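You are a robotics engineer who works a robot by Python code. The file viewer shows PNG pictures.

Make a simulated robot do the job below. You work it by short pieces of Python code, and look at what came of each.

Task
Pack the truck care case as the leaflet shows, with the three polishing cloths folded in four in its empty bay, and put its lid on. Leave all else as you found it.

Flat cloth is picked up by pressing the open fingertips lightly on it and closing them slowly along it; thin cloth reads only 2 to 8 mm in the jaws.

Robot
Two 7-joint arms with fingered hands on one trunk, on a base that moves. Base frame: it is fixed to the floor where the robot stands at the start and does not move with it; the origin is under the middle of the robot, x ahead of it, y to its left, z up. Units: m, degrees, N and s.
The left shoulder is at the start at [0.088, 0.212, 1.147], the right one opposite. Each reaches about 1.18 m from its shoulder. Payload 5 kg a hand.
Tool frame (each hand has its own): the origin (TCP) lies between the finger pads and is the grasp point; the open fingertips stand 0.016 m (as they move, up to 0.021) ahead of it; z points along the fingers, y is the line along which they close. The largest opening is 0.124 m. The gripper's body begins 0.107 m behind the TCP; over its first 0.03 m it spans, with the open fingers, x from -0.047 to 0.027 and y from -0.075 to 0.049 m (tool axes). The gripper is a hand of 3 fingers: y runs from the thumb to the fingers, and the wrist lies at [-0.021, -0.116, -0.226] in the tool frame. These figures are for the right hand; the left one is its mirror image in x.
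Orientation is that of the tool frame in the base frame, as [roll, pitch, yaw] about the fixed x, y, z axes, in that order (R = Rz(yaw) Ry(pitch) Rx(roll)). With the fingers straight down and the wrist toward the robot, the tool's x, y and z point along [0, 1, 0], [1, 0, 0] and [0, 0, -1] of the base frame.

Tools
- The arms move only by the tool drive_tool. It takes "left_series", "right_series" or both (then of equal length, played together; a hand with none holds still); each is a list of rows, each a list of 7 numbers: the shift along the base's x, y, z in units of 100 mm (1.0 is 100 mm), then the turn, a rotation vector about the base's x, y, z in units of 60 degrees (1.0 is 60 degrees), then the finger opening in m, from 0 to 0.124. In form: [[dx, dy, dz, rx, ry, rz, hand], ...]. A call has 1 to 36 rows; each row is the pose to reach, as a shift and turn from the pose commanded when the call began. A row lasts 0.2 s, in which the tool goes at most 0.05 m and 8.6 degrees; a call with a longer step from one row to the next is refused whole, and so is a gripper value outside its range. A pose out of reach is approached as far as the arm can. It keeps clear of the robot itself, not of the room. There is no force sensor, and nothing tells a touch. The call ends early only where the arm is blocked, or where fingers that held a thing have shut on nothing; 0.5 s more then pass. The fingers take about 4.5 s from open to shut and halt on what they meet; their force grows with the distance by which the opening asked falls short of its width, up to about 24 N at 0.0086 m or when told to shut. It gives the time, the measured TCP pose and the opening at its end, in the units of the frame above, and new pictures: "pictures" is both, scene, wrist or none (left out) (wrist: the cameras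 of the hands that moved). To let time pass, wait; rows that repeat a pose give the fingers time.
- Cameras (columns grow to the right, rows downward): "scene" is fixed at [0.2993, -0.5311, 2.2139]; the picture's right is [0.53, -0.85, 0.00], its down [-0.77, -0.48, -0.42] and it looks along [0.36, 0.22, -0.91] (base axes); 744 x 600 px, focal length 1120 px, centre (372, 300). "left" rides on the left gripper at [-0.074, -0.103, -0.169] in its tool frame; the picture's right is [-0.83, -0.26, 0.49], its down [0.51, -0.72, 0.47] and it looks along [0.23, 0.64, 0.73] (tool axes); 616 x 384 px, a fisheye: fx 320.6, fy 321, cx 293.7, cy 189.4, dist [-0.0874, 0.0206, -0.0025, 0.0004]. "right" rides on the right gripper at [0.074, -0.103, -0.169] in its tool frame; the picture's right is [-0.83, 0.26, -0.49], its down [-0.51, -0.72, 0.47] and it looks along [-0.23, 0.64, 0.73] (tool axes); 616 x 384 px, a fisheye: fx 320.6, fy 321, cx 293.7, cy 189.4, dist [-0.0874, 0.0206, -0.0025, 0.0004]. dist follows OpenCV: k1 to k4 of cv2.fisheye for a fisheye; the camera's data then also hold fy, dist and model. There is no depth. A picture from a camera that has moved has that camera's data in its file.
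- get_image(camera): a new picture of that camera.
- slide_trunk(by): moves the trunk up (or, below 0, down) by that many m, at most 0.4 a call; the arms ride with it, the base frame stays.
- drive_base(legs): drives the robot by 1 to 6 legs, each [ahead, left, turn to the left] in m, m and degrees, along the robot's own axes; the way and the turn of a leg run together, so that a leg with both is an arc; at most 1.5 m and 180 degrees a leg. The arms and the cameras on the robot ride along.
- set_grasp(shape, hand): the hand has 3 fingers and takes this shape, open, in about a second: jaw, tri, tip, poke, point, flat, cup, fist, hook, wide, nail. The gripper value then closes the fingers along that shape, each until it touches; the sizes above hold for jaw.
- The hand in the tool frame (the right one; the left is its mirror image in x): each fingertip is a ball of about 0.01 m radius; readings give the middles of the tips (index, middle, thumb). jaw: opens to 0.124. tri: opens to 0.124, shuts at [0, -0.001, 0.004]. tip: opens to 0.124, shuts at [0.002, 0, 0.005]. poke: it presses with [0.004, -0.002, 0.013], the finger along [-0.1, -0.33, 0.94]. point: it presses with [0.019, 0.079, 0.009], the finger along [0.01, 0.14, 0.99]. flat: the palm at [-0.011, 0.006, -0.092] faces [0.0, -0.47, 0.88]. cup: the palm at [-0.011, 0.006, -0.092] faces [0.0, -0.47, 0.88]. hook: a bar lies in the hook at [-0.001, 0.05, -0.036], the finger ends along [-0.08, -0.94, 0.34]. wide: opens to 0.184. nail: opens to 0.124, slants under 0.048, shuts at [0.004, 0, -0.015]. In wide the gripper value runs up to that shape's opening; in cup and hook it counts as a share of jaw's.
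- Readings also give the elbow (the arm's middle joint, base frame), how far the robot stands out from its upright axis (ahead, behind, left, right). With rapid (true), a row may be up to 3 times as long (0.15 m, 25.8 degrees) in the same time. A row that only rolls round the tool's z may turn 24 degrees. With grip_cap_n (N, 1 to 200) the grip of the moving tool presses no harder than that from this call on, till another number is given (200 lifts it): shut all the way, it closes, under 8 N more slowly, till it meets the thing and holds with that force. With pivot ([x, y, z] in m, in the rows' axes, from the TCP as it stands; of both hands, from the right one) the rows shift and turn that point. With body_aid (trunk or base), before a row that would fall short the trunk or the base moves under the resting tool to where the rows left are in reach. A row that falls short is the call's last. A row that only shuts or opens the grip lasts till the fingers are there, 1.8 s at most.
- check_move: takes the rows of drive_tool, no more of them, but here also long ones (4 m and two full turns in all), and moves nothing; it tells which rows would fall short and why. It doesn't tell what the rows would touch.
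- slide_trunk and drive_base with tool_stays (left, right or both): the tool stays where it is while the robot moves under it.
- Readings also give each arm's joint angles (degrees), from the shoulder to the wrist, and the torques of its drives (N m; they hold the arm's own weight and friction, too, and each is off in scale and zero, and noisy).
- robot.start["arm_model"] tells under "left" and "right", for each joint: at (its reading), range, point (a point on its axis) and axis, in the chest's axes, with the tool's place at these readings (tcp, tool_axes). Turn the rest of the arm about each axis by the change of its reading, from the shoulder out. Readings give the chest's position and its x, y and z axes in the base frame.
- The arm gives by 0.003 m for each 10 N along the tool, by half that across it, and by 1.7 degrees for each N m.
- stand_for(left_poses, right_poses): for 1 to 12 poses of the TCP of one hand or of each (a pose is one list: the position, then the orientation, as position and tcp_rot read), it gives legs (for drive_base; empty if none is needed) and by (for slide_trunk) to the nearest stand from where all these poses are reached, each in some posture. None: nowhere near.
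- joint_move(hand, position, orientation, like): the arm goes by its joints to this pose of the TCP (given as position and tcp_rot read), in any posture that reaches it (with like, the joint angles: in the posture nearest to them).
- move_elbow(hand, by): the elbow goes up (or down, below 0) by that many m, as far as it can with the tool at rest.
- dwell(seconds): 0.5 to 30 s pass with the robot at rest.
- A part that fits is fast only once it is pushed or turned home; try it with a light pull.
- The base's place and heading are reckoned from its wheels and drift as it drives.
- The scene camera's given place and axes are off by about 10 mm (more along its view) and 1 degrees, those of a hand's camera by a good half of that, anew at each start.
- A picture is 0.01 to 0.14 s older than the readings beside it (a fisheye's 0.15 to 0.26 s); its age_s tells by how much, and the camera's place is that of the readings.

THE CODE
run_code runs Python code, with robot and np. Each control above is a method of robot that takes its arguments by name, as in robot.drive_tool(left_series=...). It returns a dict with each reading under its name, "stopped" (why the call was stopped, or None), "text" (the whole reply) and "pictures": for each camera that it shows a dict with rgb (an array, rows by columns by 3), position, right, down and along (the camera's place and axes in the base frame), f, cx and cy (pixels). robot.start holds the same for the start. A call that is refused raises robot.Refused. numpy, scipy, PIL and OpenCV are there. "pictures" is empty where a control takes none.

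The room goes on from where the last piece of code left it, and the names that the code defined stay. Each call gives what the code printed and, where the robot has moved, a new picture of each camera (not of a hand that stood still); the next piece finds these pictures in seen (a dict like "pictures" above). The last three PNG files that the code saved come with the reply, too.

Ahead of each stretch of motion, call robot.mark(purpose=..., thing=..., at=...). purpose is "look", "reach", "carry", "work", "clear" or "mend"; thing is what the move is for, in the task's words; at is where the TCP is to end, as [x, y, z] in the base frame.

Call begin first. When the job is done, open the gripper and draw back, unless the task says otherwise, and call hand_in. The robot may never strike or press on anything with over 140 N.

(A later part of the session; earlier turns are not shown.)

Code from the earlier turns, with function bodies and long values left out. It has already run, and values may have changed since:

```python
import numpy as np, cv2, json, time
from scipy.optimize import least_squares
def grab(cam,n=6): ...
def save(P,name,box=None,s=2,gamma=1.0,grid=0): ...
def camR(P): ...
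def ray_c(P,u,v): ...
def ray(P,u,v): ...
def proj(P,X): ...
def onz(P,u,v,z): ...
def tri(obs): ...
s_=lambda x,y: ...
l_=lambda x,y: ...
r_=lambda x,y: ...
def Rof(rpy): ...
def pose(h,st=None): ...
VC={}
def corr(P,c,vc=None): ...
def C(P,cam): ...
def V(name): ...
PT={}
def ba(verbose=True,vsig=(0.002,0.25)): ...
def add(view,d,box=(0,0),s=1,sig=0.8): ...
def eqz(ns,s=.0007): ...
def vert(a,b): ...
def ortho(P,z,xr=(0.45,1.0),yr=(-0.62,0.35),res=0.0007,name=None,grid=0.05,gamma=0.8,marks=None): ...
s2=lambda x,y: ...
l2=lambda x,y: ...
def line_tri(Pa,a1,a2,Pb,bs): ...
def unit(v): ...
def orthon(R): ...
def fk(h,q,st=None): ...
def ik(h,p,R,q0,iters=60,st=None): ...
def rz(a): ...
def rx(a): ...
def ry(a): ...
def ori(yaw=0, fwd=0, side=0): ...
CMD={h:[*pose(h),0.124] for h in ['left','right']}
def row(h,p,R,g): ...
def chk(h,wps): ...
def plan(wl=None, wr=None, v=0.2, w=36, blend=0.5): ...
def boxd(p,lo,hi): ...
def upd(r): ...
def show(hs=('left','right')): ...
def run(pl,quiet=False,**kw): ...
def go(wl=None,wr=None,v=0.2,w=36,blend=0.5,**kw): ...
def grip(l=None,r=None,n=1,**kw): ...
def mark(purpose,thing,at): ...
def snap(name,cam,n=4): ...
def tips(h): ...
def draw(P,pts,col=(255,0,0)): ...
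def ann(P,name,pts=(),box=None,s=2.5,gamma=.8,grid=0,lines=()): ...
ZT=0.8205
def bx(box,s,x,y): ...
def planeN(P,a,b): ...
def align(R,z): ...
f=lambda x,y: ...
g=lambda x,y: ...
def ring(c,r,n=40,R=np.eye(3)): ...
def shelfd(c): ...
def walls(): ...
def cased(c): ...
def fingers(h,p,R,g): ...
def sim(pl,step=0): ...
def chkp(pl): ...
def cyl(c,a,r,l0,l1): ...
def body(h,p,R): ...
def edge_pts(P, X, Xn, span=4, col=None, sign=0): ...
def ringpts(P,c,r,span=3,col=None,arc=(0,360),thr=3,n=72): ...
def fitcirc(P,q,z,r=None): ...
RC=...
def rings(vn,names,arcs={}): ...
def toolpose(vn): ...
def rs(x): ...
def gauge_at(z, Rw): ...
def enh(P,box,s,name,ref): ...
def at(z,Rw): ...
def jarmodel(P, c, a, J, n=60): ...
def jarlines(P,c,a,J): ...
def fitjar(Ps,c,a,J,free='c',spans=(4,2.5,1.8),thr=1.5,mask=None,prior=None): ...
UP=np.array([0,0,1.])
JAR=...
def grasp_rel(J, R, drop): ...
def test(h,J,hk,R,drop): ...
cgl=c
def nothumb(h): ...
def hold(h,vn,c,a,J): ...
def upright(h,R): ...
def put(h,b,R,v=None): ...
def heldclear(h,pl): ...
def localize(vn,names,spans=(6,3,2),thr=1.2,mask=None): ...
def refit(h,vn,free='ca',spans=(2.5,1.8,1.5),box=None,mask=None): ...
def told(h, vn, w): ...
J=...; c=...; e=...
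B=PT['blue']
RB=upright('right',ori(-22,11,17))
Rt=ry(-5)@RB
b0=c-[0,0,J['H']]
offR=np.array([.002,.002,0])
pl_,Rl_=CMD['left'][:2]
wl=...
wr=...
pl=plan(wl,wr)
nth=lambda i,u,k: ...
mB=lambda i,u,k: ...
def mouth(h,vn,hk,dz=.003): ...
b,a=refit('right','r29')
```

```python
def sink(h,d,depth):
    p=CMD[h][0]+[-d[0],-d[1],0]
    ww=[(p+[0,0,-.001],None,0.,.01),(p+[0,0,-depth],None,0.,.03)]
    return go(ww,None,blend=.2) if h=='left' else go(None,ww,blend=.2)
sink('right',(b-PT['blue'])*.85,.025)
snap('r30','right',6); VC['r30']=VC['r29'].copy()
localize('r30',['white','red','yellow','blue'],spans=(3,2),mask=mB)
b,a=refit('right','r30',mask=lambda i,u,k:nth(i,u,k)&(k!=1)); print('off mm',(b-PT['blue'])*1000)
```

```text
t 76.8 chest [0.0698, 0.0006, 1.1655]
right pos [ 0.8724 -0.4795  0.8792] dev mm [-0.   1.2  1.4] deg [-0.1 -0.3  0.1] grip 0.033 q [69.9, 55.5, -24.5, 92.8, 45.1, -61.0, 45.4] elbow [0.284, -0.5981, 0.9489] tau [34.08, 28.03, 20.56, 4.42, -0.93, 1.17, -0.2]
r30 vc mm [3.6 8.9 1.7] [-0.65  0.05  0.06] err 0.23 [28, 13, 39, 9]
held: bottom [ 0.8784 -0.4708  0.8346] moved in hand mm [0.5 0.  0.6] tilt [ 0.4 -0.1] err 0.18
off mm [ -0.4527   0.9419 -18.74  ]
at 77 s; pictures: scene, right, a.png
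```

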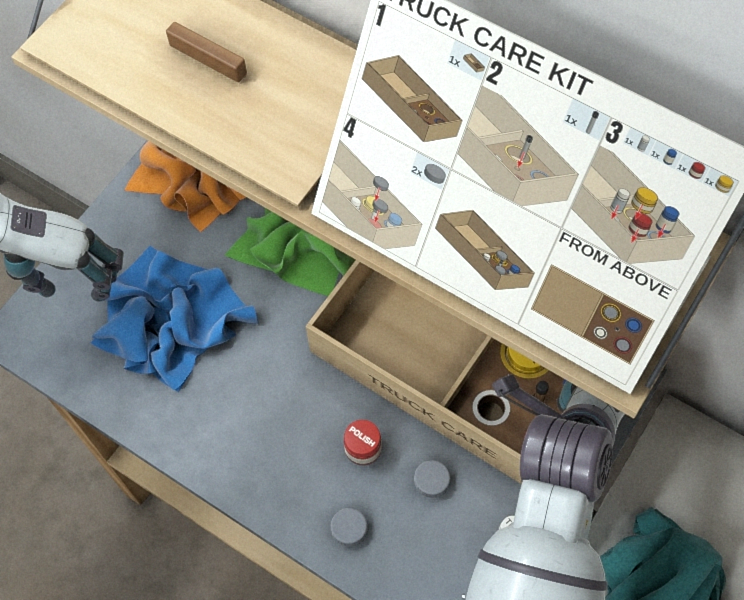

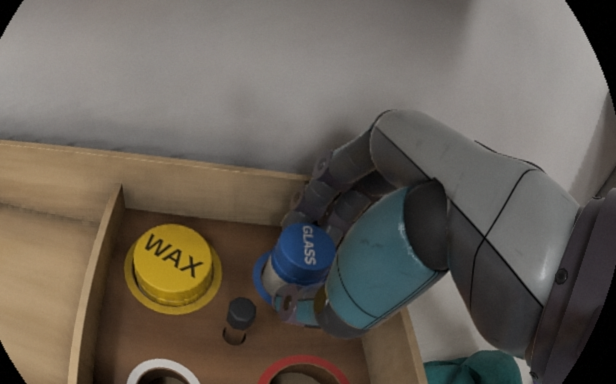

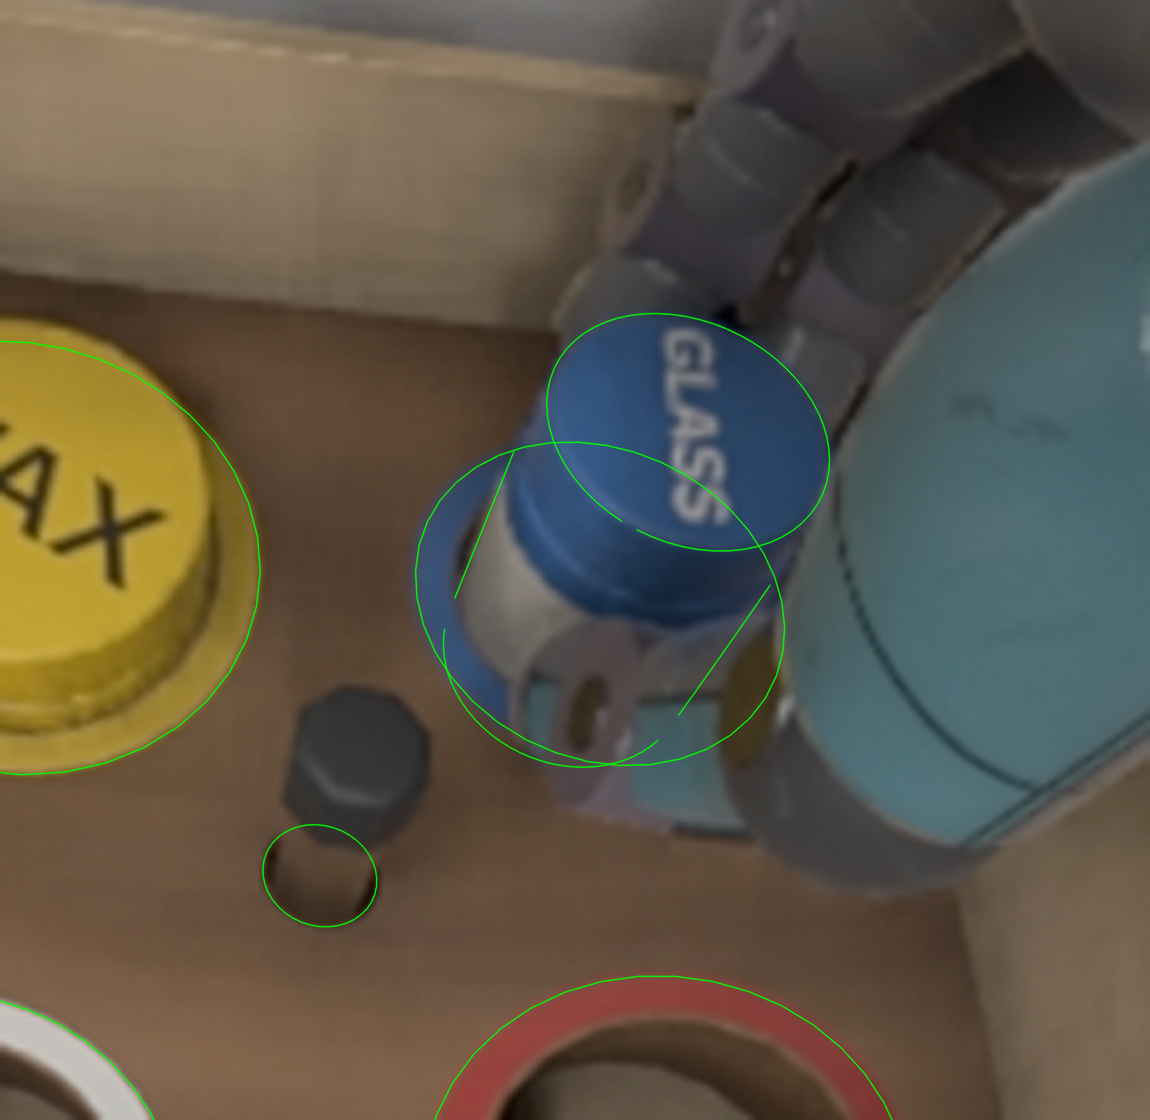

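```python
pr_,Rr_=CMD['right'][:2]
mark('clear','glass bottle',pr_+[0,0,.04])
run({'right':[(pr_+[0,0,.003],Rr_,.042)]*3},quiet=True)
offR=np.array([.003,.006,.001])
RT=ori(-15,3,3); pT=JAR['trim']['c']-offR+grasp_rel(JAR['trim'],RT,.009)
pl=plan(None,[(pr_+[-.004,.001,.035],ry(-3)@Rr_,.044,.07),([.80,-.48,.945],None,.046,.15),([.72,-.485,.945],RT,None),(pT+[0,0,.04],None,None,.12)]); sim(pl); 
mark('reach','trim bottle',pT)
run(pl); snap('r31','right')
c,a,J,e=fitjar([V('r31')],JAR['trim']['c']-offR,UP,JAR['trim'],'c',mask=nth,spans=(5,3,2),prior=lambda c,a,J:np.r_[(c[2]-J['H']-ZT)/.001]); print(c,e); ctr_=c
ann(V('r31'),'a.png',list(tips('right')),box=(180,170,400,370),s=5,lines=jarlines(V('r31'),c,a,J))
```

```text
right 13 rows; clear shelf 0.037 case 0.031 fingers-case -0.003 table 0.115; ik err 0.0001; max dq 5 [ 49.  88. -18. 121.  58. -62.  56.]
 hands apart: min 0.478 at row 9, end 0.481
t 81.0 chest [0.0701, 0.0002, 1.1628]
right pos [ 0.6534 -0.4871  0.9168] dev mm [ 0.4 -0.  -0.4] deg [ 0.2 -0.1  0.1] grip 0.0461 q [51.4, 88.4, -19.9, 121.3, 58.0, -61.5, 55.6] elbow [0.127, -0.6901, 1.1381] tau [21.31, 35.65, 22.73, -1.09, -0.73, 1.31, -0.31]
[ 0.6564 -0.486   0.8835] 0.30814719093814136
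at 81 s; pictures: scene, right, a.png
```

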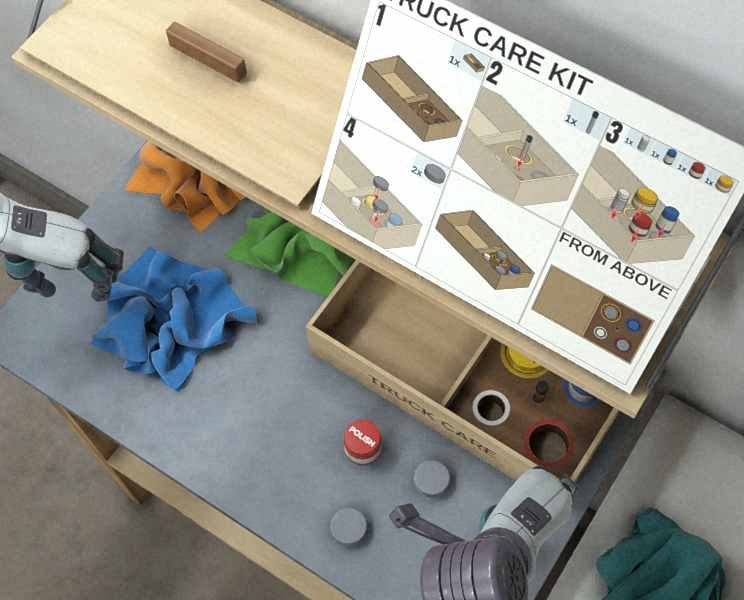

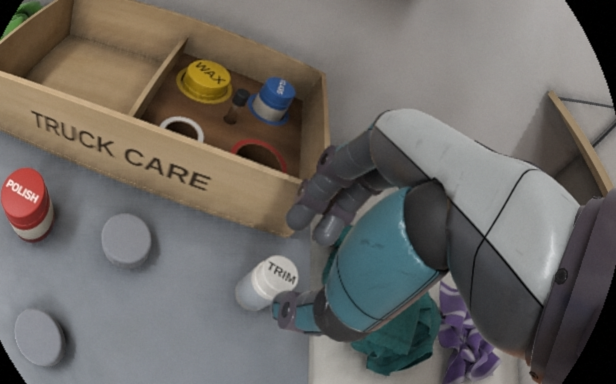

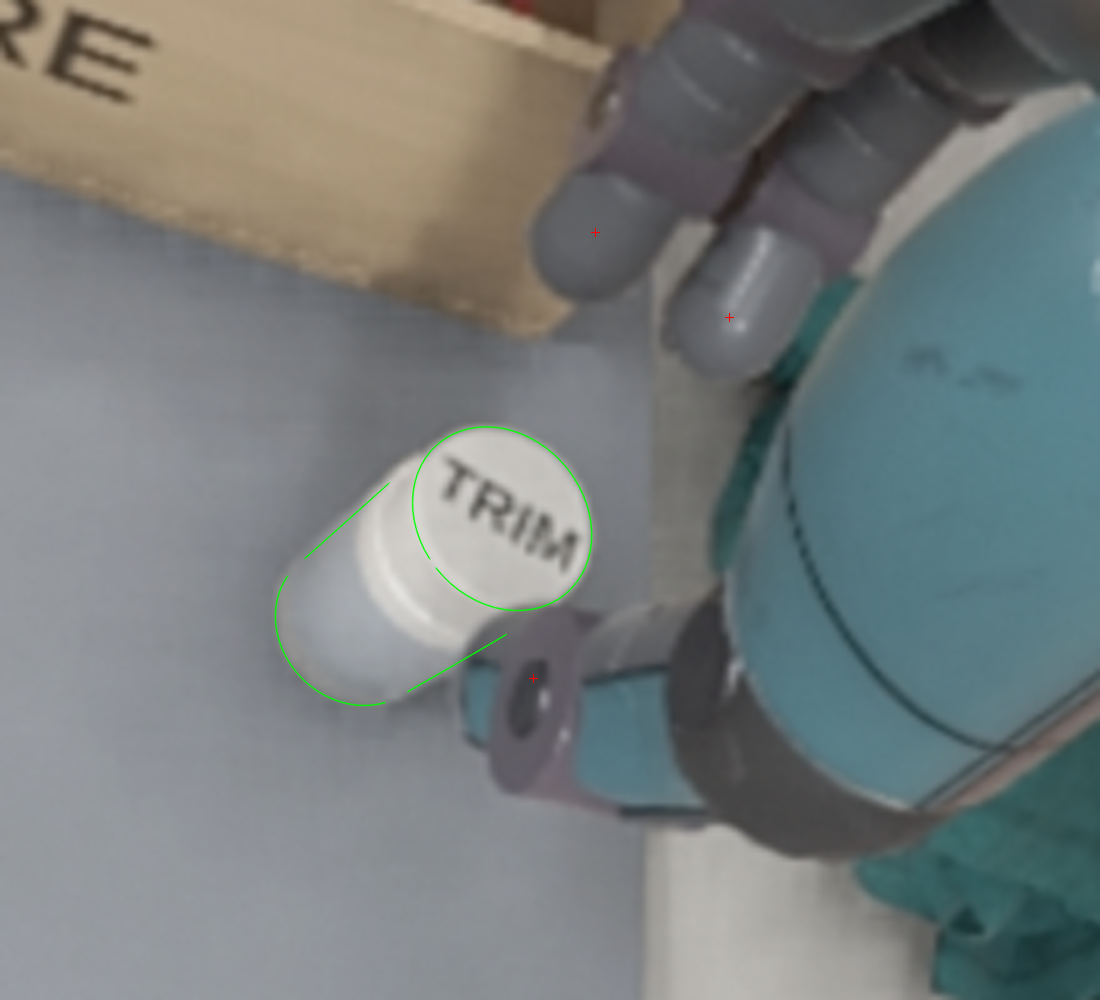

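```python
pT=ctr_+grasp_rel(JAR['trim'],RT,.010)
go(None,[(pT+[0,0,.015],None,.044,.08),(pT,None,.04,.06)],blend=.3,quiet=True)
grip(r=0.,n=2,grip_cap_n=10)
snap('r32','right')
c,a,J,e=fitjar([V('r32')],ctr_,UP,JAR['trim'],'c',mask=nth,spans=(3,2),prior=lambda c,a,J:np.r_[(c[2]-ctr_[2])/.0005]); print(c,e)
hold('right','r32',c,UP,JAR['trim'])
Wh=PT['white']; RB=upright('right',ori(-25,3,3)); Rt=ry(-5)@RB; b0=c-[0,0,J['H']]; offR=np.array([.002,.006,.001])
wr=[put('right',b0+[0,0,.07],CMD['right'][1],.15),put('right',[.69,-.44,.921],Rt),put('right',[.765,-.395,.92],Rt),put('right',Wh-offR+[-.006,0,.04],Rt,.12),put('right',Wh-offR+[0,0,.010],RB,.08)]
pl=plan(None,wr); sim(pl); heldclear('right',pl)
```

```text
t 84.2 chest [0.0701, 0.0002, 1.1628]
right pos [ 0.6539 -0.486   0.8764] dev mm [-0.1 -0.3 -0.5] deg [ 0.2 -0.   0.1] grip 0.0242 q [48.7, 87.1, -21.8, 120.9, 53.7, -58.7, 57.6] elbow [0.13, -0.6889, 1.1247] tau [20.91, 34.99, 22.59, -0.16, -0.73, 1.21, -0.27]
[ 0.6571 -0.486   0.8835] 0.2490588495339962
right 12 rows; clear shelf 0.039 case 0.060 fingers-case 0.026 table 0.118; ik err 0.0002; max dq 10 [ 77.  54. -31. 110.  37. -91.  56.]
 hands apart: min 0.368 at row 11, end 0.368
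 held clear of walls 0.012, of gauge 0.038
at 84 s; pictures: scene, right
```

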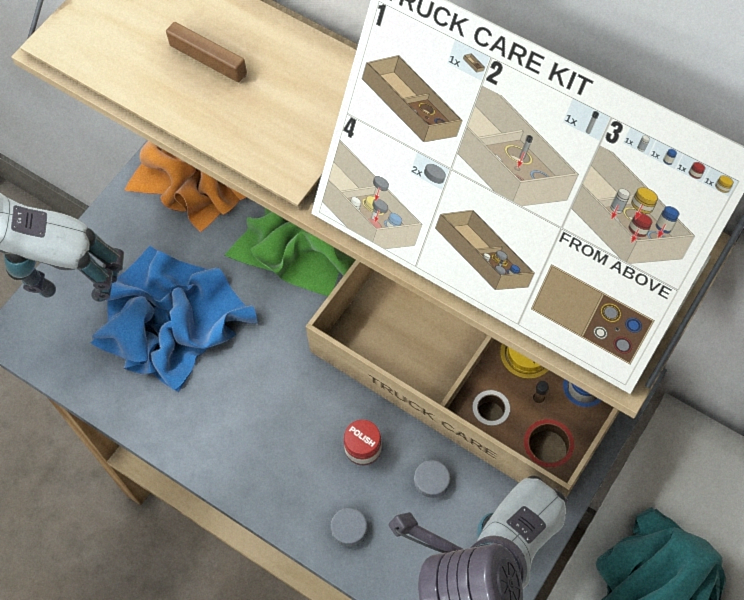

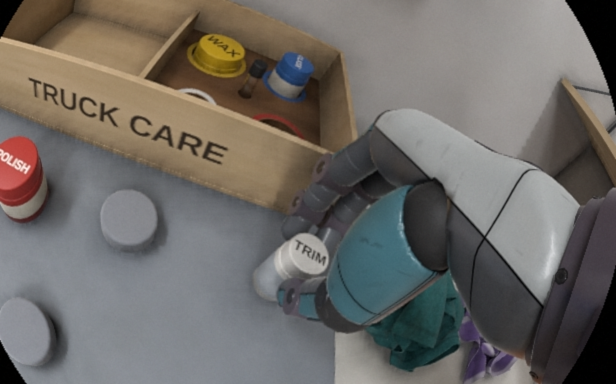

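```python
mark('carry','trim bottle',put('right',Wh+[0,0,-.02],RB)[0])
run(pl); snap('r33','right',6); VC['r33']=VC['r30'].copy()
mW=lambda i,u,k:(u[:,0]<np.interp(u[:,1],[110,180,215,330,335,384],[370,310,280,275,340,400])) if k!='white' else (u[:,0]<272)|(u[:,1]>318)
localize('r33',['white','yellow','red'],mask=mW)
b,a=refit('right','r33'); print('off mm',(b-PT['white'])*1000)
```

```text
t 87.0 chest [0.0702, 0.0, 1.1632]
right pos [ 0.785  -0.3862  0.9182] dev mm [ 0.1  0.  -0.3] deg [ 0.  -0.2  0. ] grip 0.0245 q [76.9, 54.2, -31.5, 110.0, 37.3, -90.9, 56.5] elbow [0.314, -0.5891, 0.9621] tau [36.99, 19.98, 20.89, 4.13, -1.0, 1.23, -0.25]
r33 vc mm [2.8 5.6 0.1] [0.04 0.   0.37] err 0.1 [38, 45, 0]
held: bottom [ 0.7911 -0.3793  0.8631] moved in hand mm [-0.6  0.8  1. ] tilt [-0.1 -0.5] err 0.21
off mm [1.0602 1.58   9.7499]
at 87 s; pictures: scene, right, a.png
```

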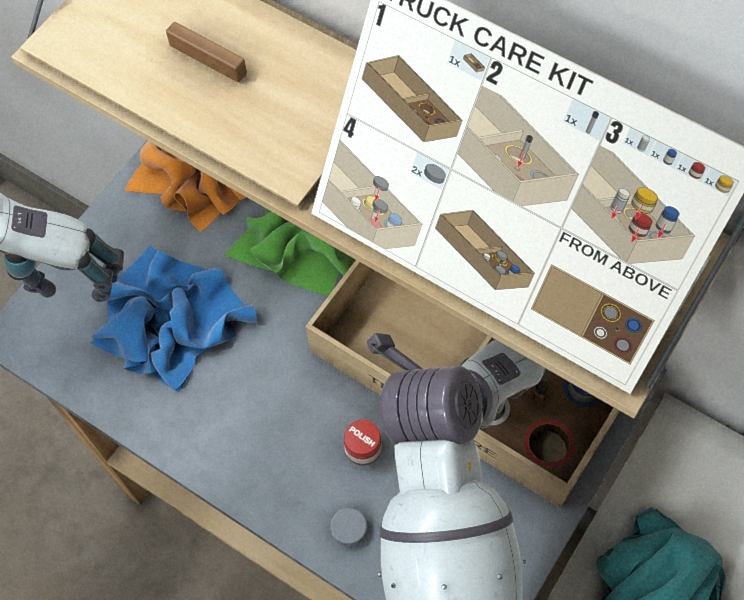

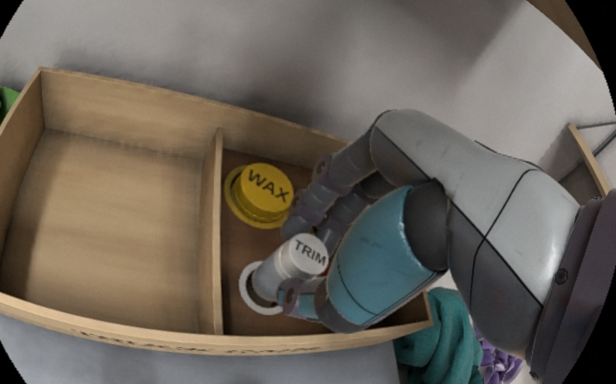

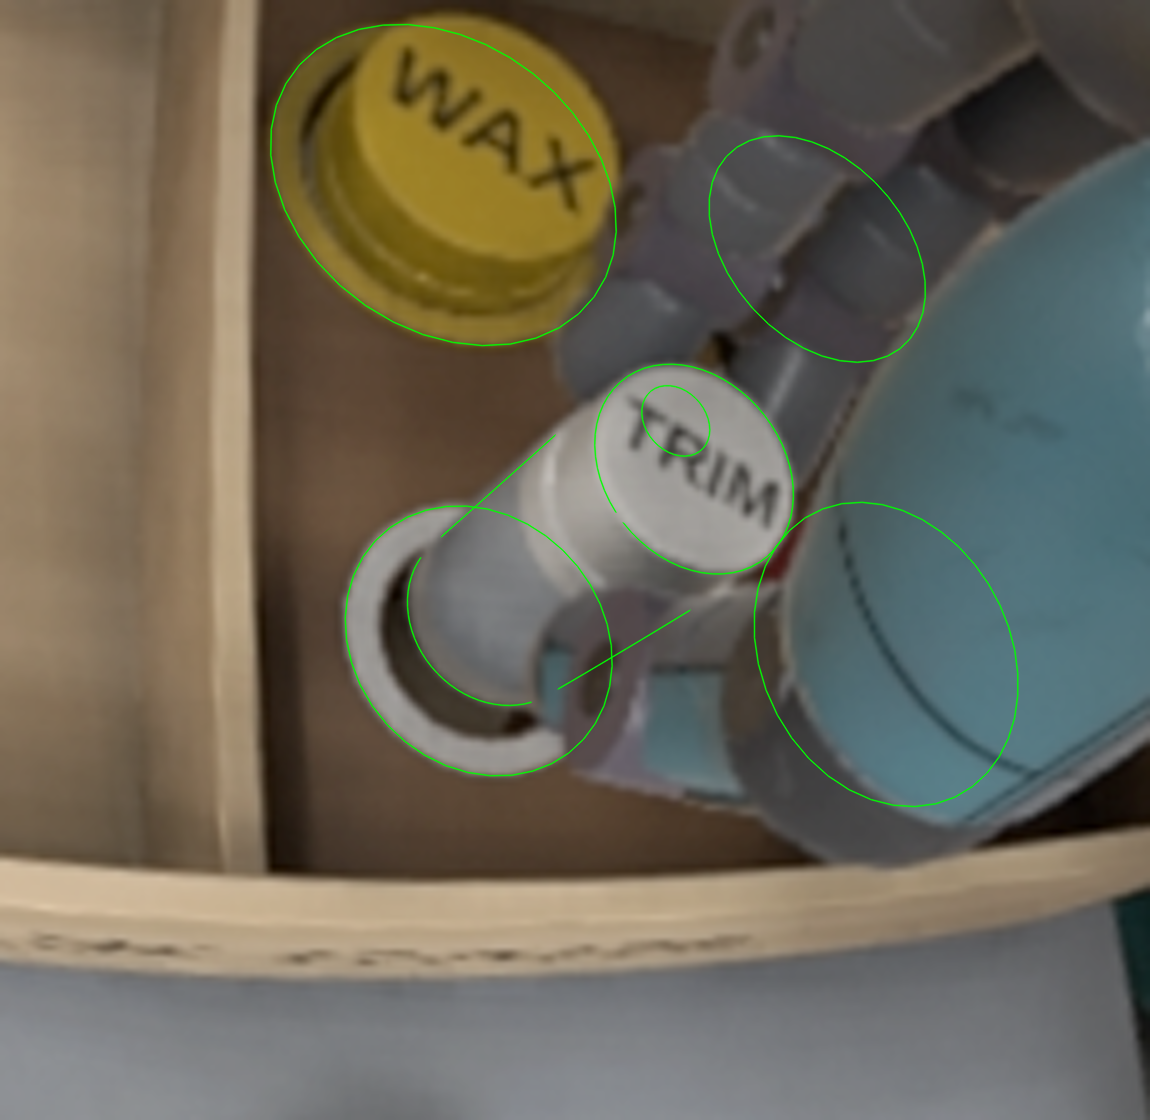

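```python
d=b-PT['white']; p=CMD['right'][0]+[-d[0],-d[1],0]
go(None,[(p+[0,0,-.005],None,0.,.025),(p+[0,0,-.031],None,0.,.035)],blend=.2)
snap('r34','right',6); VC['r34']=VC['r33'].copy()
localize('r34',['white','yellow'],spans=(3,2),mask=mW)
b,a=refit('right','r34',mask=lambda i,u,k:nth(i,u,k)&(k!=1)); print('off mm',(b-PT['white'])*1000)
```

```text
t 88.6 chest [0.0707, 0.0002, 1.1622]
right pos [ 0.7839 -0.3879  0.8872] dev mm [ 0.  -0.1 -0.3] deg [ 0.  -0.2  0. ] grip 0.0245 q [74.7, 55.0, -32.6, 109.9, 36.2, -87.9, 57.9] elbow [0.3041, -0.5919, 0.955] tau [35.67, 21.09, 21.15, 4.67, -1.01, 1.29, -0.23]
r34 vc mm [2.6 5.9 1. ] [0.05 0.   0.41] err 0.11 [30, 40]
held: bottom [ 0.789  -0.3797  0.8338] moved in hand mm [-0.2  0.5  0.8] tilt [ 0.5 -0.8] err 0.22
off mm [ -1.0519   1.1561 -19.573 ]
at 89 s; pictures: scene, right, a.png
```

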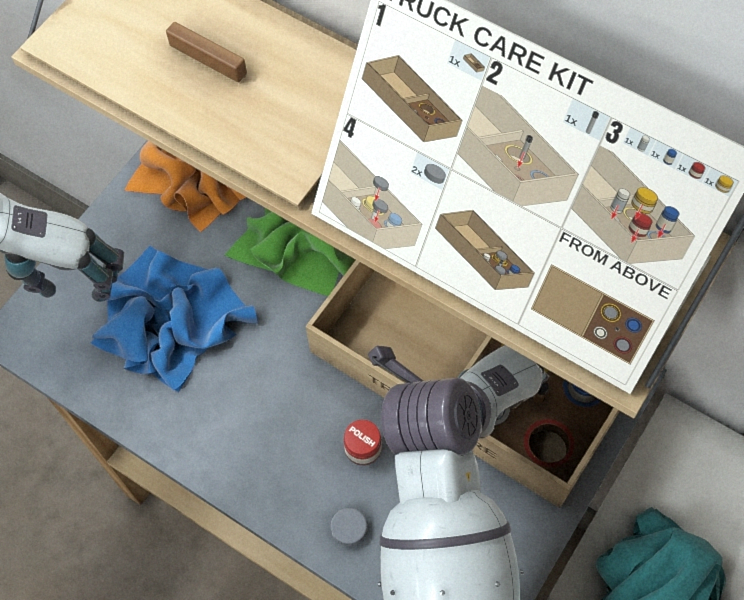

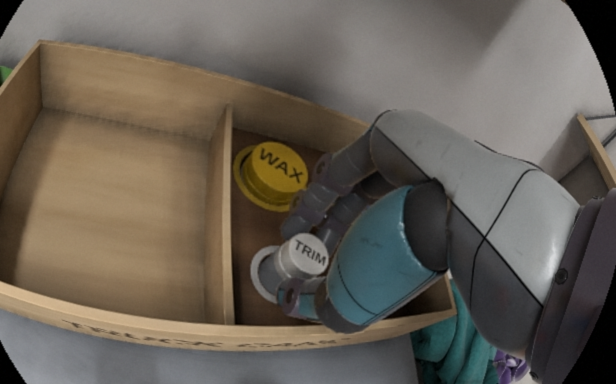

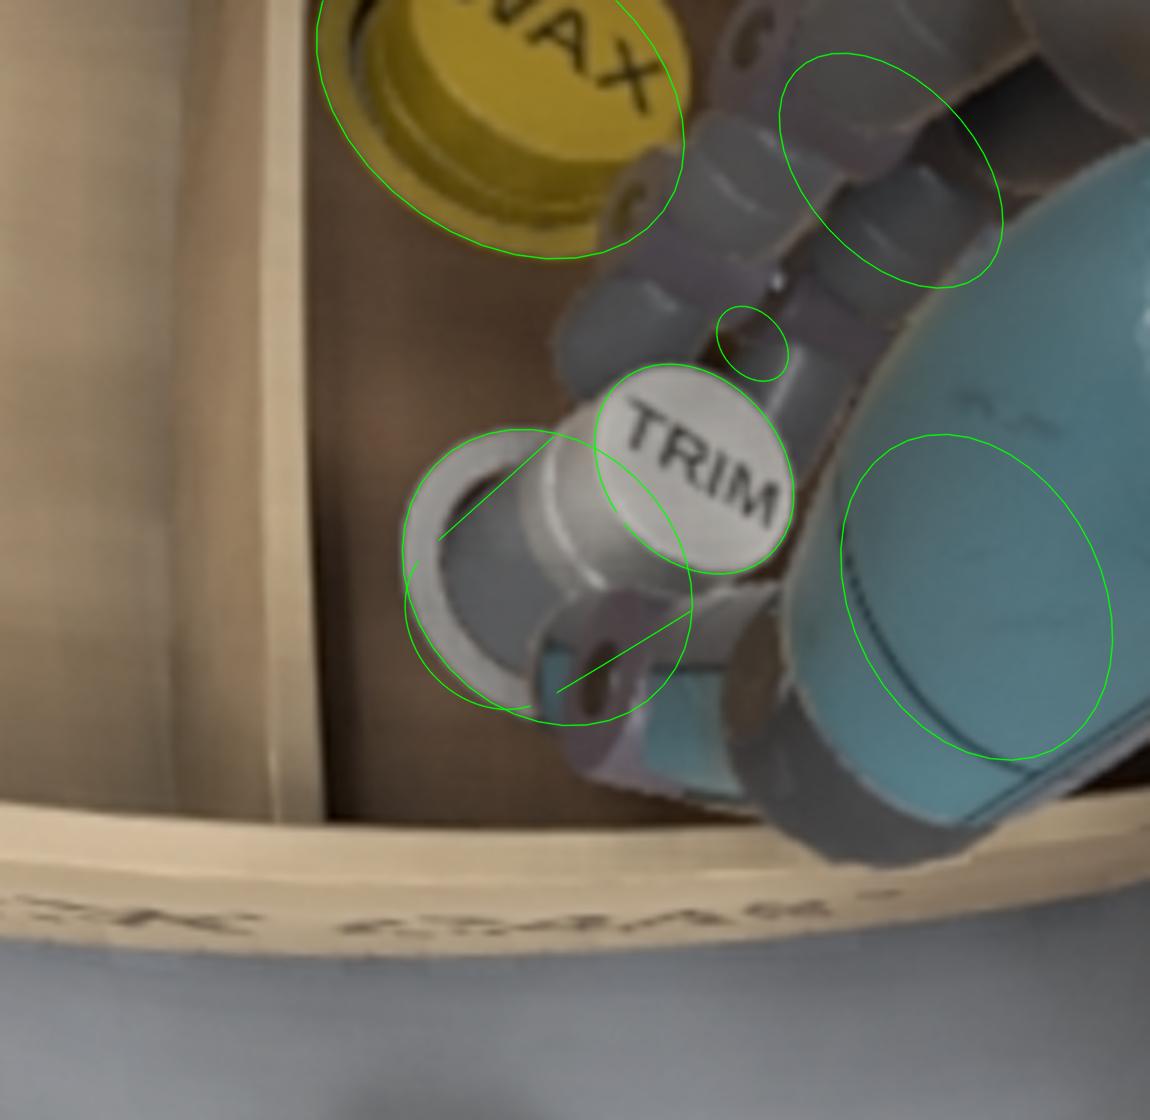

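```python
def score(h,J,hk,R,drop,zb,extra=.004):
    p=np.r_[PT[hk][:2],zb+J['H']]+grasp_rel(J,R,drop); c,r=body(h,p,R); cf,rf=fingers(h,p,R,2*J['rt']+extra)
    dg=(np.hypot(np.linalg.norm(cf[:,:2]-PT['hole'][:2],axis=1)-.008,np.maximum(0,cf[:,2]-.895))-rf).min()
    return min((cased(cf)-rf).min(),dg),(shelfd(c+[0,0,.03])-r).min()
res=sorted([(*score('right',JAR['polish'],'red',ori(y,f,s),.008,.838),y,f,s) for y in range(-60,91,10) for f in (-5,0,5) for s in (-15,-8,0,8,15)],reverse=True)
for x in [x for x in res if x[1]>.012][:6]: print(np.round(x,4))
pr_,Rr_=CMD['right'][:2]
run({'right':[(pr_+[0,0,-.004],Rr_,0.)]},quiet=True)
mark('clear','trim bottle',pr_+[0,0,.04])
grip(r=.036,quiet=True)
```

```text
[  0.0033   0.0284  50.       5.     -15.    ]
[  0.0032   0.0139 -40.       5.      -8.    ]
[ 0.0024  0.0293 30.      5.     15.    ]
[ 0.0019  0.0156 40.      5.      8.    ]
[  0.0011   0.0315 -40.       5.       0.    ]
[ 0.0011  0.0219 40.      5.     -8.    ]
at 91 s; pictures: scene, right
```

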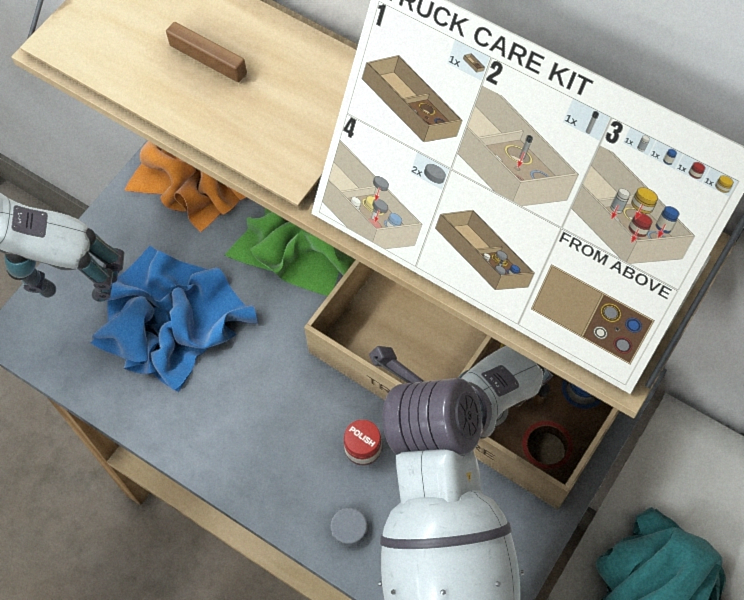

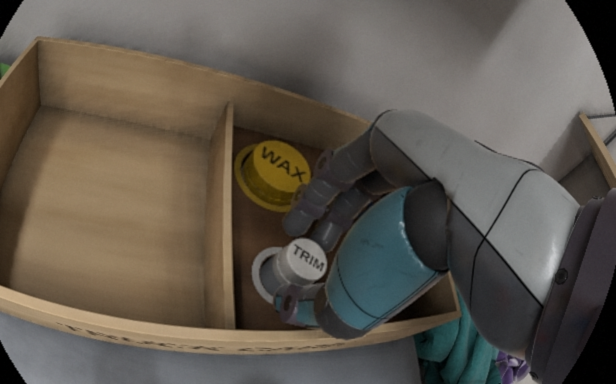

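```python
def fingers(h,p,R,g):
    sx=1 if h=='right' else -1; y=g/2+.0095; c=[];r=[]
    for x in (.0123,-.0123):
        for (yy,zz,rr) in ((y,.005,.0095),(y+.009,-.014,.013),(max(y+.008,.55*y+.029),-.04,.014),(.045,-.065,.013)): c.append((x*sx,yy,zz)); r.append(rr)
    for (yy,zz,rr) in ((y,.004,.011),(y+.007,-.02,.016),(.6*y+.022,-.05,.016),(.3*y+.03,-.078,.022)): c.append((0,-yy,zz)); r.append(rr)
    return p+np.array(c)@R.T,np.array(r)
offR=np.array([.003,.005,.001])
RP=ori(-10,5,-3); pP=JAR['polish']['c']-offR+grasp_rel(JAR['polish'],RP,.008)
pr_,Rr_=CMD['right'][:2]
pl=plan(None,[(pr_+[.001,0,.048],ry(-2)@Rr_,.036,.08),([.73,-.33,.945],ori(-18,5,0),.055,.15),(pP+[.005,-.005,.07],RP,.062),(pP+[0,0,.035],None,None,.1)]); sim(pl)
mark('reach','polish jar',pP)
run(pl); snap('r35','right'); snap('s35','scene',6)
c,a,J,e=fitjar([V('r35')],JAR['polish']['c']-offR,UP,JAR['polish'],'c',mask=nth,spans=(5,3,2),prior=lambda c,a,J:np.r_[(c[2]-J['H']-ZT)/.001]); print(c,e); cpo=c
ann(V('r35'),'a.png',list(tips('right')),box=(180,170,400,370),s=5,lines=jarlines(V('r35'),c,a,J))
ann(V('s35'),'b.png',[PT[k] for k in ('cFLt','cFRt','cFLb','cFRb')],box=(290,290,640,520),s=4,lines=[ring(PT[k],RC[k][0]) for k in RC])
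```

```text
right 13 rows; clear shelf 0.047 case 0.044 fingers-case -0.007 table 0.122; ik err 0.0002; max dq 4 [ 73.  55. -38. 132.  35. -97.  59.]
 hands apart: min 0.250 at row 12, end 0.250
t 93.4 chest [0.0702, -0.0001, 1.1632]
right pos [ 0.6618 -0.2648  0.8948] dev mm [-0.   0.1 -0.2] deg [ 0.1 -0.1 -0.1] grip 0.0595 q [72.9, 55.3, -37.5, 131.7, 34.3, -96.9, 59.2] elbow [0.2962, -0.5919, 0.9479] tau [30.58, 17.26, 18.56, 3.15, -1.22, 1.05, -0.21]
[ 0.6638 -0.2656  0.8647] 0.16661536648125808
at 93 s; pictures: scene, right, a.png, b.png
```

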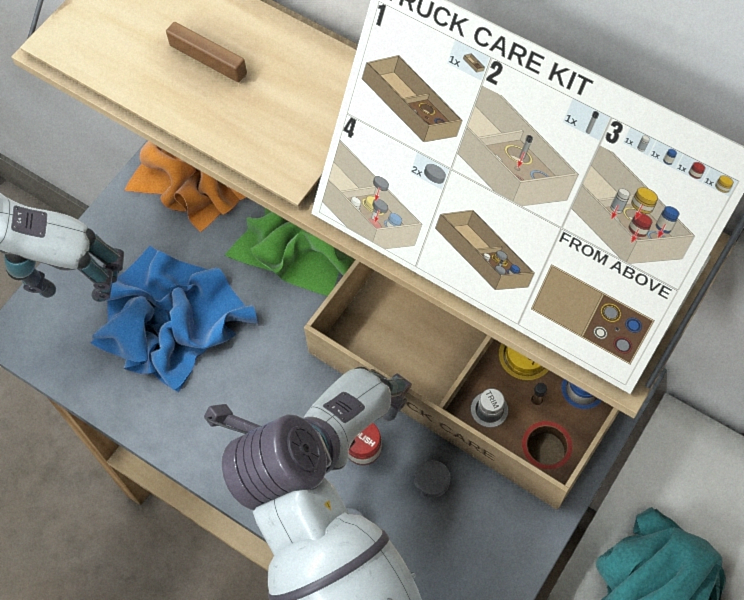

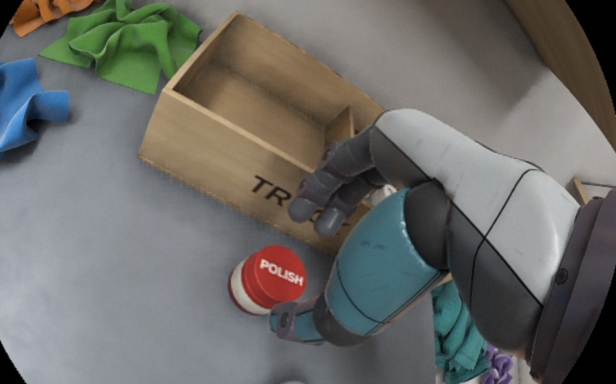

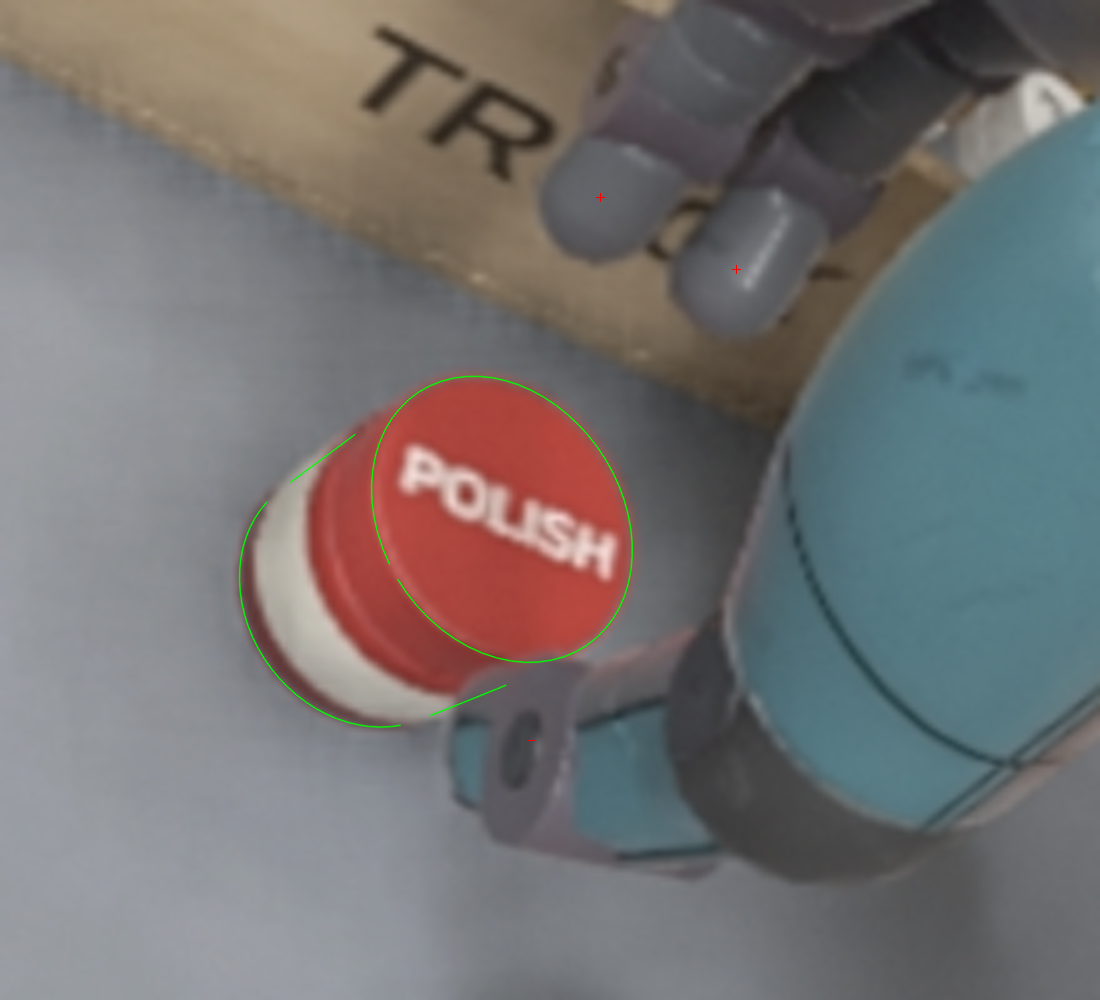

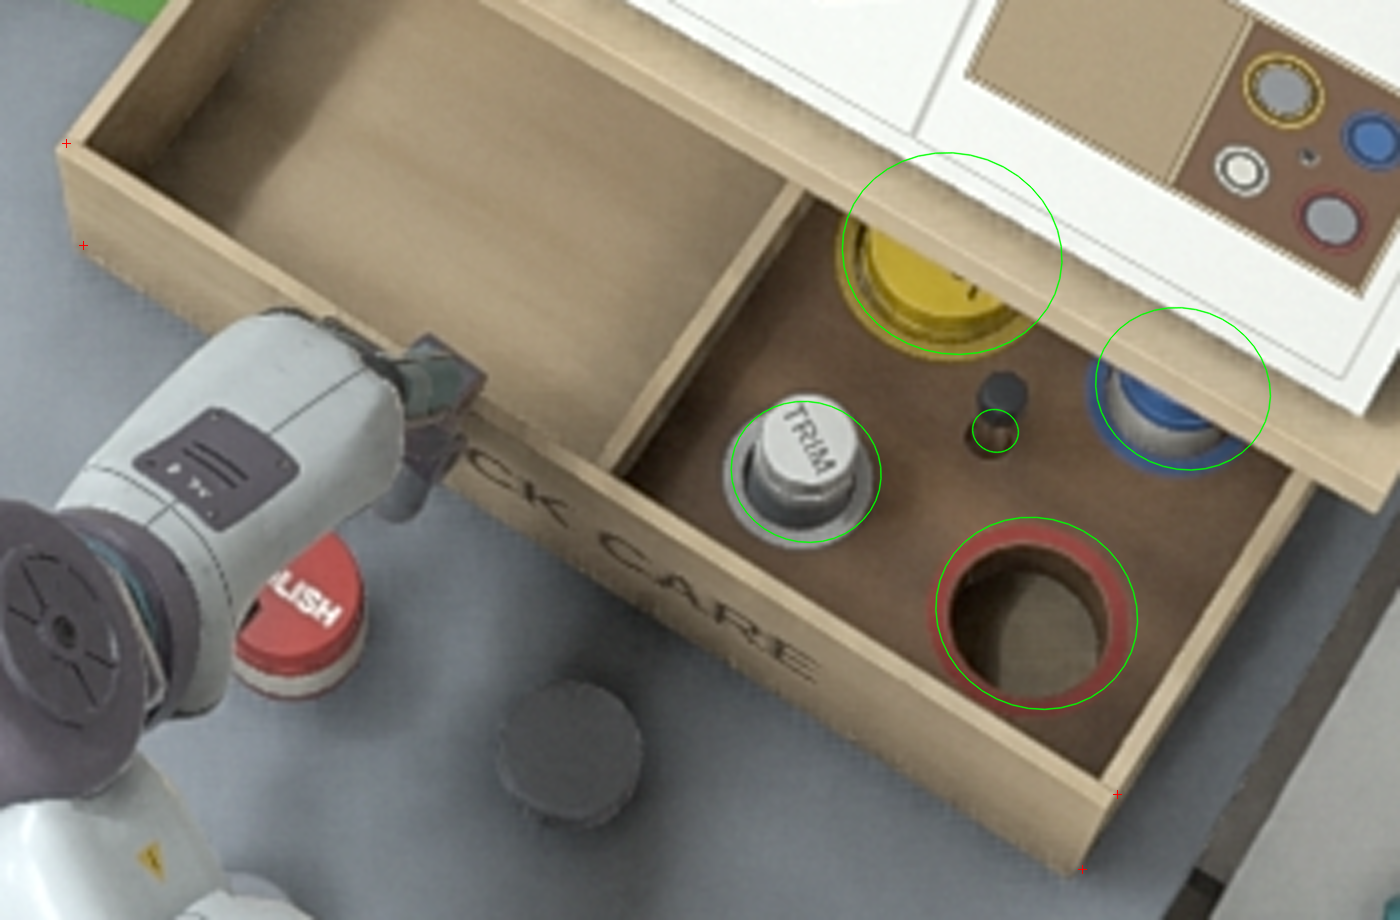

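```python
CK=['yellow','white','red','blue','hole','cFLt','cFRt','cBRt','cBLt','cFLb','cFRb']
def case_edges(P,span,vis=None):
    D=[]; t=np.radians(np.arange(0,360,5)); d=np.stack([np.cos(t),np.sin(t),0*t],1); ctr,ex,ey=walls()
    def addc(X,Xn,col):
        q,m=edge_pts(P,X,Xn,span,col); u=proj(P,X); tt=np.gradient(u,axis=0); tt/=np.linalg.norm(tt,axis=1)[:,None]
        ok=(m>1.5)&(u[:,1]>np.interp(u[:,0],[15,635],[64,418])+3)
        if vis: ok&=vis(u)
        D.append((X[ok],q[ok],np.stack([-tt[:,1],tt[:,0]],1)[ok]))
    for k in ['yellow','white','red','blue']: addc(PT[k]+RC[k][0]*d,PT[k]+(RC[k][0]-.002)*d,RC[k][1])
    s=np.linspace(0,1,50)[:,None]; c=lambda a,b:ctr+ex*a+ey*b; a,b=.0943,.1885
    for p0,p1,n in ((c(-a,b),c(-a,-b),-ex),(c(-a,b),c(a,b),ey),(c(-a,-b),c(a,-b),-ey)):
        X=p0+s*(p1-p0); addc(X,X+n*.002,[1,0,0])
    return [np.concatenate([x[i] for x in D]) for i in range(3)]
def casefit(P,vis=None):
    tot=np.zeros(3); keep={k:PT[k].copy() for k in CK}; ctr0=walls()[0]
    for sp in (3,2,1.5):
        X,q,nn=case_edges(P,sp,vis); ctr=walls()[0]
        T=lambda x,X:(X-ctr)@rz(np.degrees(x[2])).T+ctr+[x[0],x[1],0]
        so=least_squares(lambda x:((proj(P,T(x,X))-q)*nn).sum(1),np.zeros(3),loss='cauchy',f_scale=.3,x_scale=.001); tot+=so.x
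        for k in CK: PT[k]=T(so.x,PT[k])
    new={k:PT[k].copy() for k in CK}; PT.update(keep); print('case shift mm',tot[:2]*1000,'deg',np.degrees(tot[2]),'err',np.median(np.abs(so.fun)),len(so.fun))
    return new,tot
_,t0=casefit(V('s0')); new,t1=casefit(V('s35'))
CASE0={k:PT[k].copy() for k in CK}; ctr=walls()[0]; x=t1-t0
for k in CK: PT[k]=(PT[k]-ctr)@rz(np.degrees(x[2])).T+ctr+[x[0],x[1],0]
print({k:PT[k] for k in CK})
for zb in (.845,.838):
    res=sorted([(*score('right',JAR['polish'],'red',ori(y,f,s),.007,zb,.003),y,f,s) for y in range(-60,91,10) for f in (-5,0,5) for s in (-15,-8,0,8,15)],reverse=True)
    for x in [x for x in res if x[1]>.012][:5]: print(zb,np.round(x,4))
```

```text
case shift mm [-0.6648  0.3423] deg 0.2962541487514295 err 0.28958145757539466 313
case shift mm [-3.6648  0.9271] deg 0.06539119311364038 err 0.2927887237597878 311
{'yellow': array([ 0.8791, -0.3844,  0.8533]), 'white': array([ 0.7868, -0.3801,  0.8534]), 'red': array([ 0.7827, -0.4659,  0.8536]), 'blue': array([ 0.8752, -0.4713,  0.8533]), 'hole': array([ 0.8308, -0.4259,  0.8532]), 'cFLt': array([ 0.7437, -0.1273,  0.9054]), 'cFRt': array([ 0.7257, -0.5158,  0.9052]), 'cBRt': array([ 0.9268, -0.5249,  0.9053]), 'cBLt': array([ 0.9449, -0.1365,  0.9052]), 'cFLb': array([ 0.7436, -0.1272,  0.8211]), 'cFRb': array([ 0.7259, -0.5164,  0.8211])}
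0.845 [ -0.0008   0.0279  50.       5.     -15.    ]
0.845 [ -0.0009   0.0129 -40.       5.      -8.    ]
0.845 [ -0.0011   0.0125 -40.       0.       0.    ]
0.845 [ -0.0014   0.0167 -30.      -5.       8.    ]
0.845 [-0.0016  0.0254 30.      5.     15.    ]
0.838 [  0.0002   0.0141  50.       0.     -15.    ]
0.838 [ -0.0008   0.031   50.       5.     -15.    ]
0.838 [ -0.0009   0.0163 -40.       5.      -8.    ]
0.838 [ -0.0014   0.0147 -40.       0.       0.    ]
0.838 [-0.0016  0.0295 30.      5.     15.    ]
at 93 s; pictures: none, as the robot has not moved
```

```python
RP=ori(-10,3,-3)
pP=cpo+[0,0,.001]+grasp_rel(JAR['polish'],RP,.0065)
go(None,[(pP+[0,0,.015],RP,.056,.08),(pP,None,.055,.06)],blend=.3,quiet=True)
grip(r=0.,n=2,grip_cap_n=10)
snap('r36','right')
c,a,J,e=fitjar([V('r36')],cpo,UP,JAR['polish'],'c',mask=nth,spans=(3,2),prior=lambda c,a,J:np.r_[(c[2]-cpo[2])/.0005]); print(c,e)
hold('right','r36',c,UP,JAR['polish'])
Rd=PT['red']; RB=upright('right',ori(-40,3,-3)); Rt=ry(-5)@RB; b0=c-[0,0,J['H']]; offR=np.array([.003,.007,.001])
wr=[put('right',b0+[0,-.005,.07],CMD['right'][1],.15),put('right',[.68,-.37,.921],ry(-3)@ori(-25,3,-3)),put('right',[.765,-.465,.92],Rt),put('right',Rd-offR+[-.002,0,.04],ry(-3)@RB,.12),put('right',Rd-offR+[0,0,.012],RB,.08)]
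pl=plan(None,wr); sim(pl); heldclear('right',pl)
```

```text
t 96.3 chest [0.0704, -0.0001, 1.1632]
right pos [ 0.6616 -0.2653  0.8616] dev mm [-0.4 -0.3 -0.6] deg [-0.   0.  -0.1] grip 0.0377 q [70.4, 55.1, -38.3, 130.0, 33.4, -94.8, 59.0] elbow [0.2881, -0.591, 0.938] tau [30.43, 17.9, 18.51, 4.03, -1.04, 0.84, -0.27]
[ 0.6624 -0.2669  0.867 ] 0.20628499967174105
right 14 rows; clear shelf 0.023 case 0.047 fingers-case 0.013 table 0.104; ik err 0.0001; max dq 5 [ 78.  56. -34. 105.  31. -98.  62.]
 hands apart: min 0.247 at row 0, end 0.424
 held clear of walls 0.010, of gauge 0.038
at 96 s; pictures: scene, right
```

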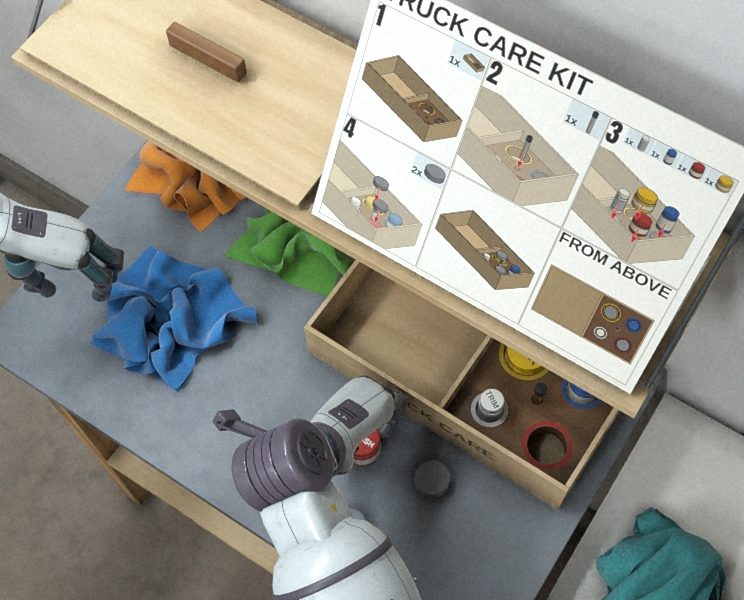

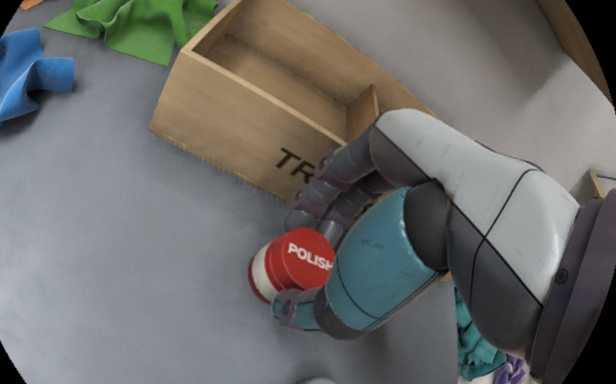

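```python
mark('carry','polish jar',put('right',Rd+[0,0,-.008],RB)[0])
run(pl); snap('r37','right',6); VC['r37']=VC['r33'].copy()
mR=lambda i,u,k:(u[:,0]<np.interp(u[:,1],[110,180,215,330,335,384],[370,310,280,275,340,400])) if k!='red' else (u[:,0]<268)
localize('r37',['white','yellow','red','blue'],mask=mR)
b,a=refit('right','r37',box=(130,130,400,384)); print('off mm',(b-PT['red'])*1000)
```

```text
t 99.5 chest [0.0705, -0.0001, 1.1632]
right pos [ 0.7801 -0.4712  0.9045] dev mm [ 0.2 -0.1 -0.5] deg [ 0.  -0.1 -0.2] grip 0.0372 q [78.0, 55.7, -33.0, 105.0, 30.9, -98.6, 61.8] elbow [0.311, -0.5961, 0.9719] tau [36.82, 20.75, 20.97, 4.61, -1.28, 1.03, -0.18]
r37 vc mm [3.2 7.1 1.4] [-0.23  0.07  0.19] err 0.19 [58, 61, 36, 54]
held: bottom [ 0.7827 -0.466   0.8672] moved in hand mm [-0.4  0.7  1.2] tilt [0.3 0.4] err 0.35
off mm [-0.0159 -0.15   13.6202]
at 100 s; pictures: scene, right, a.png
```

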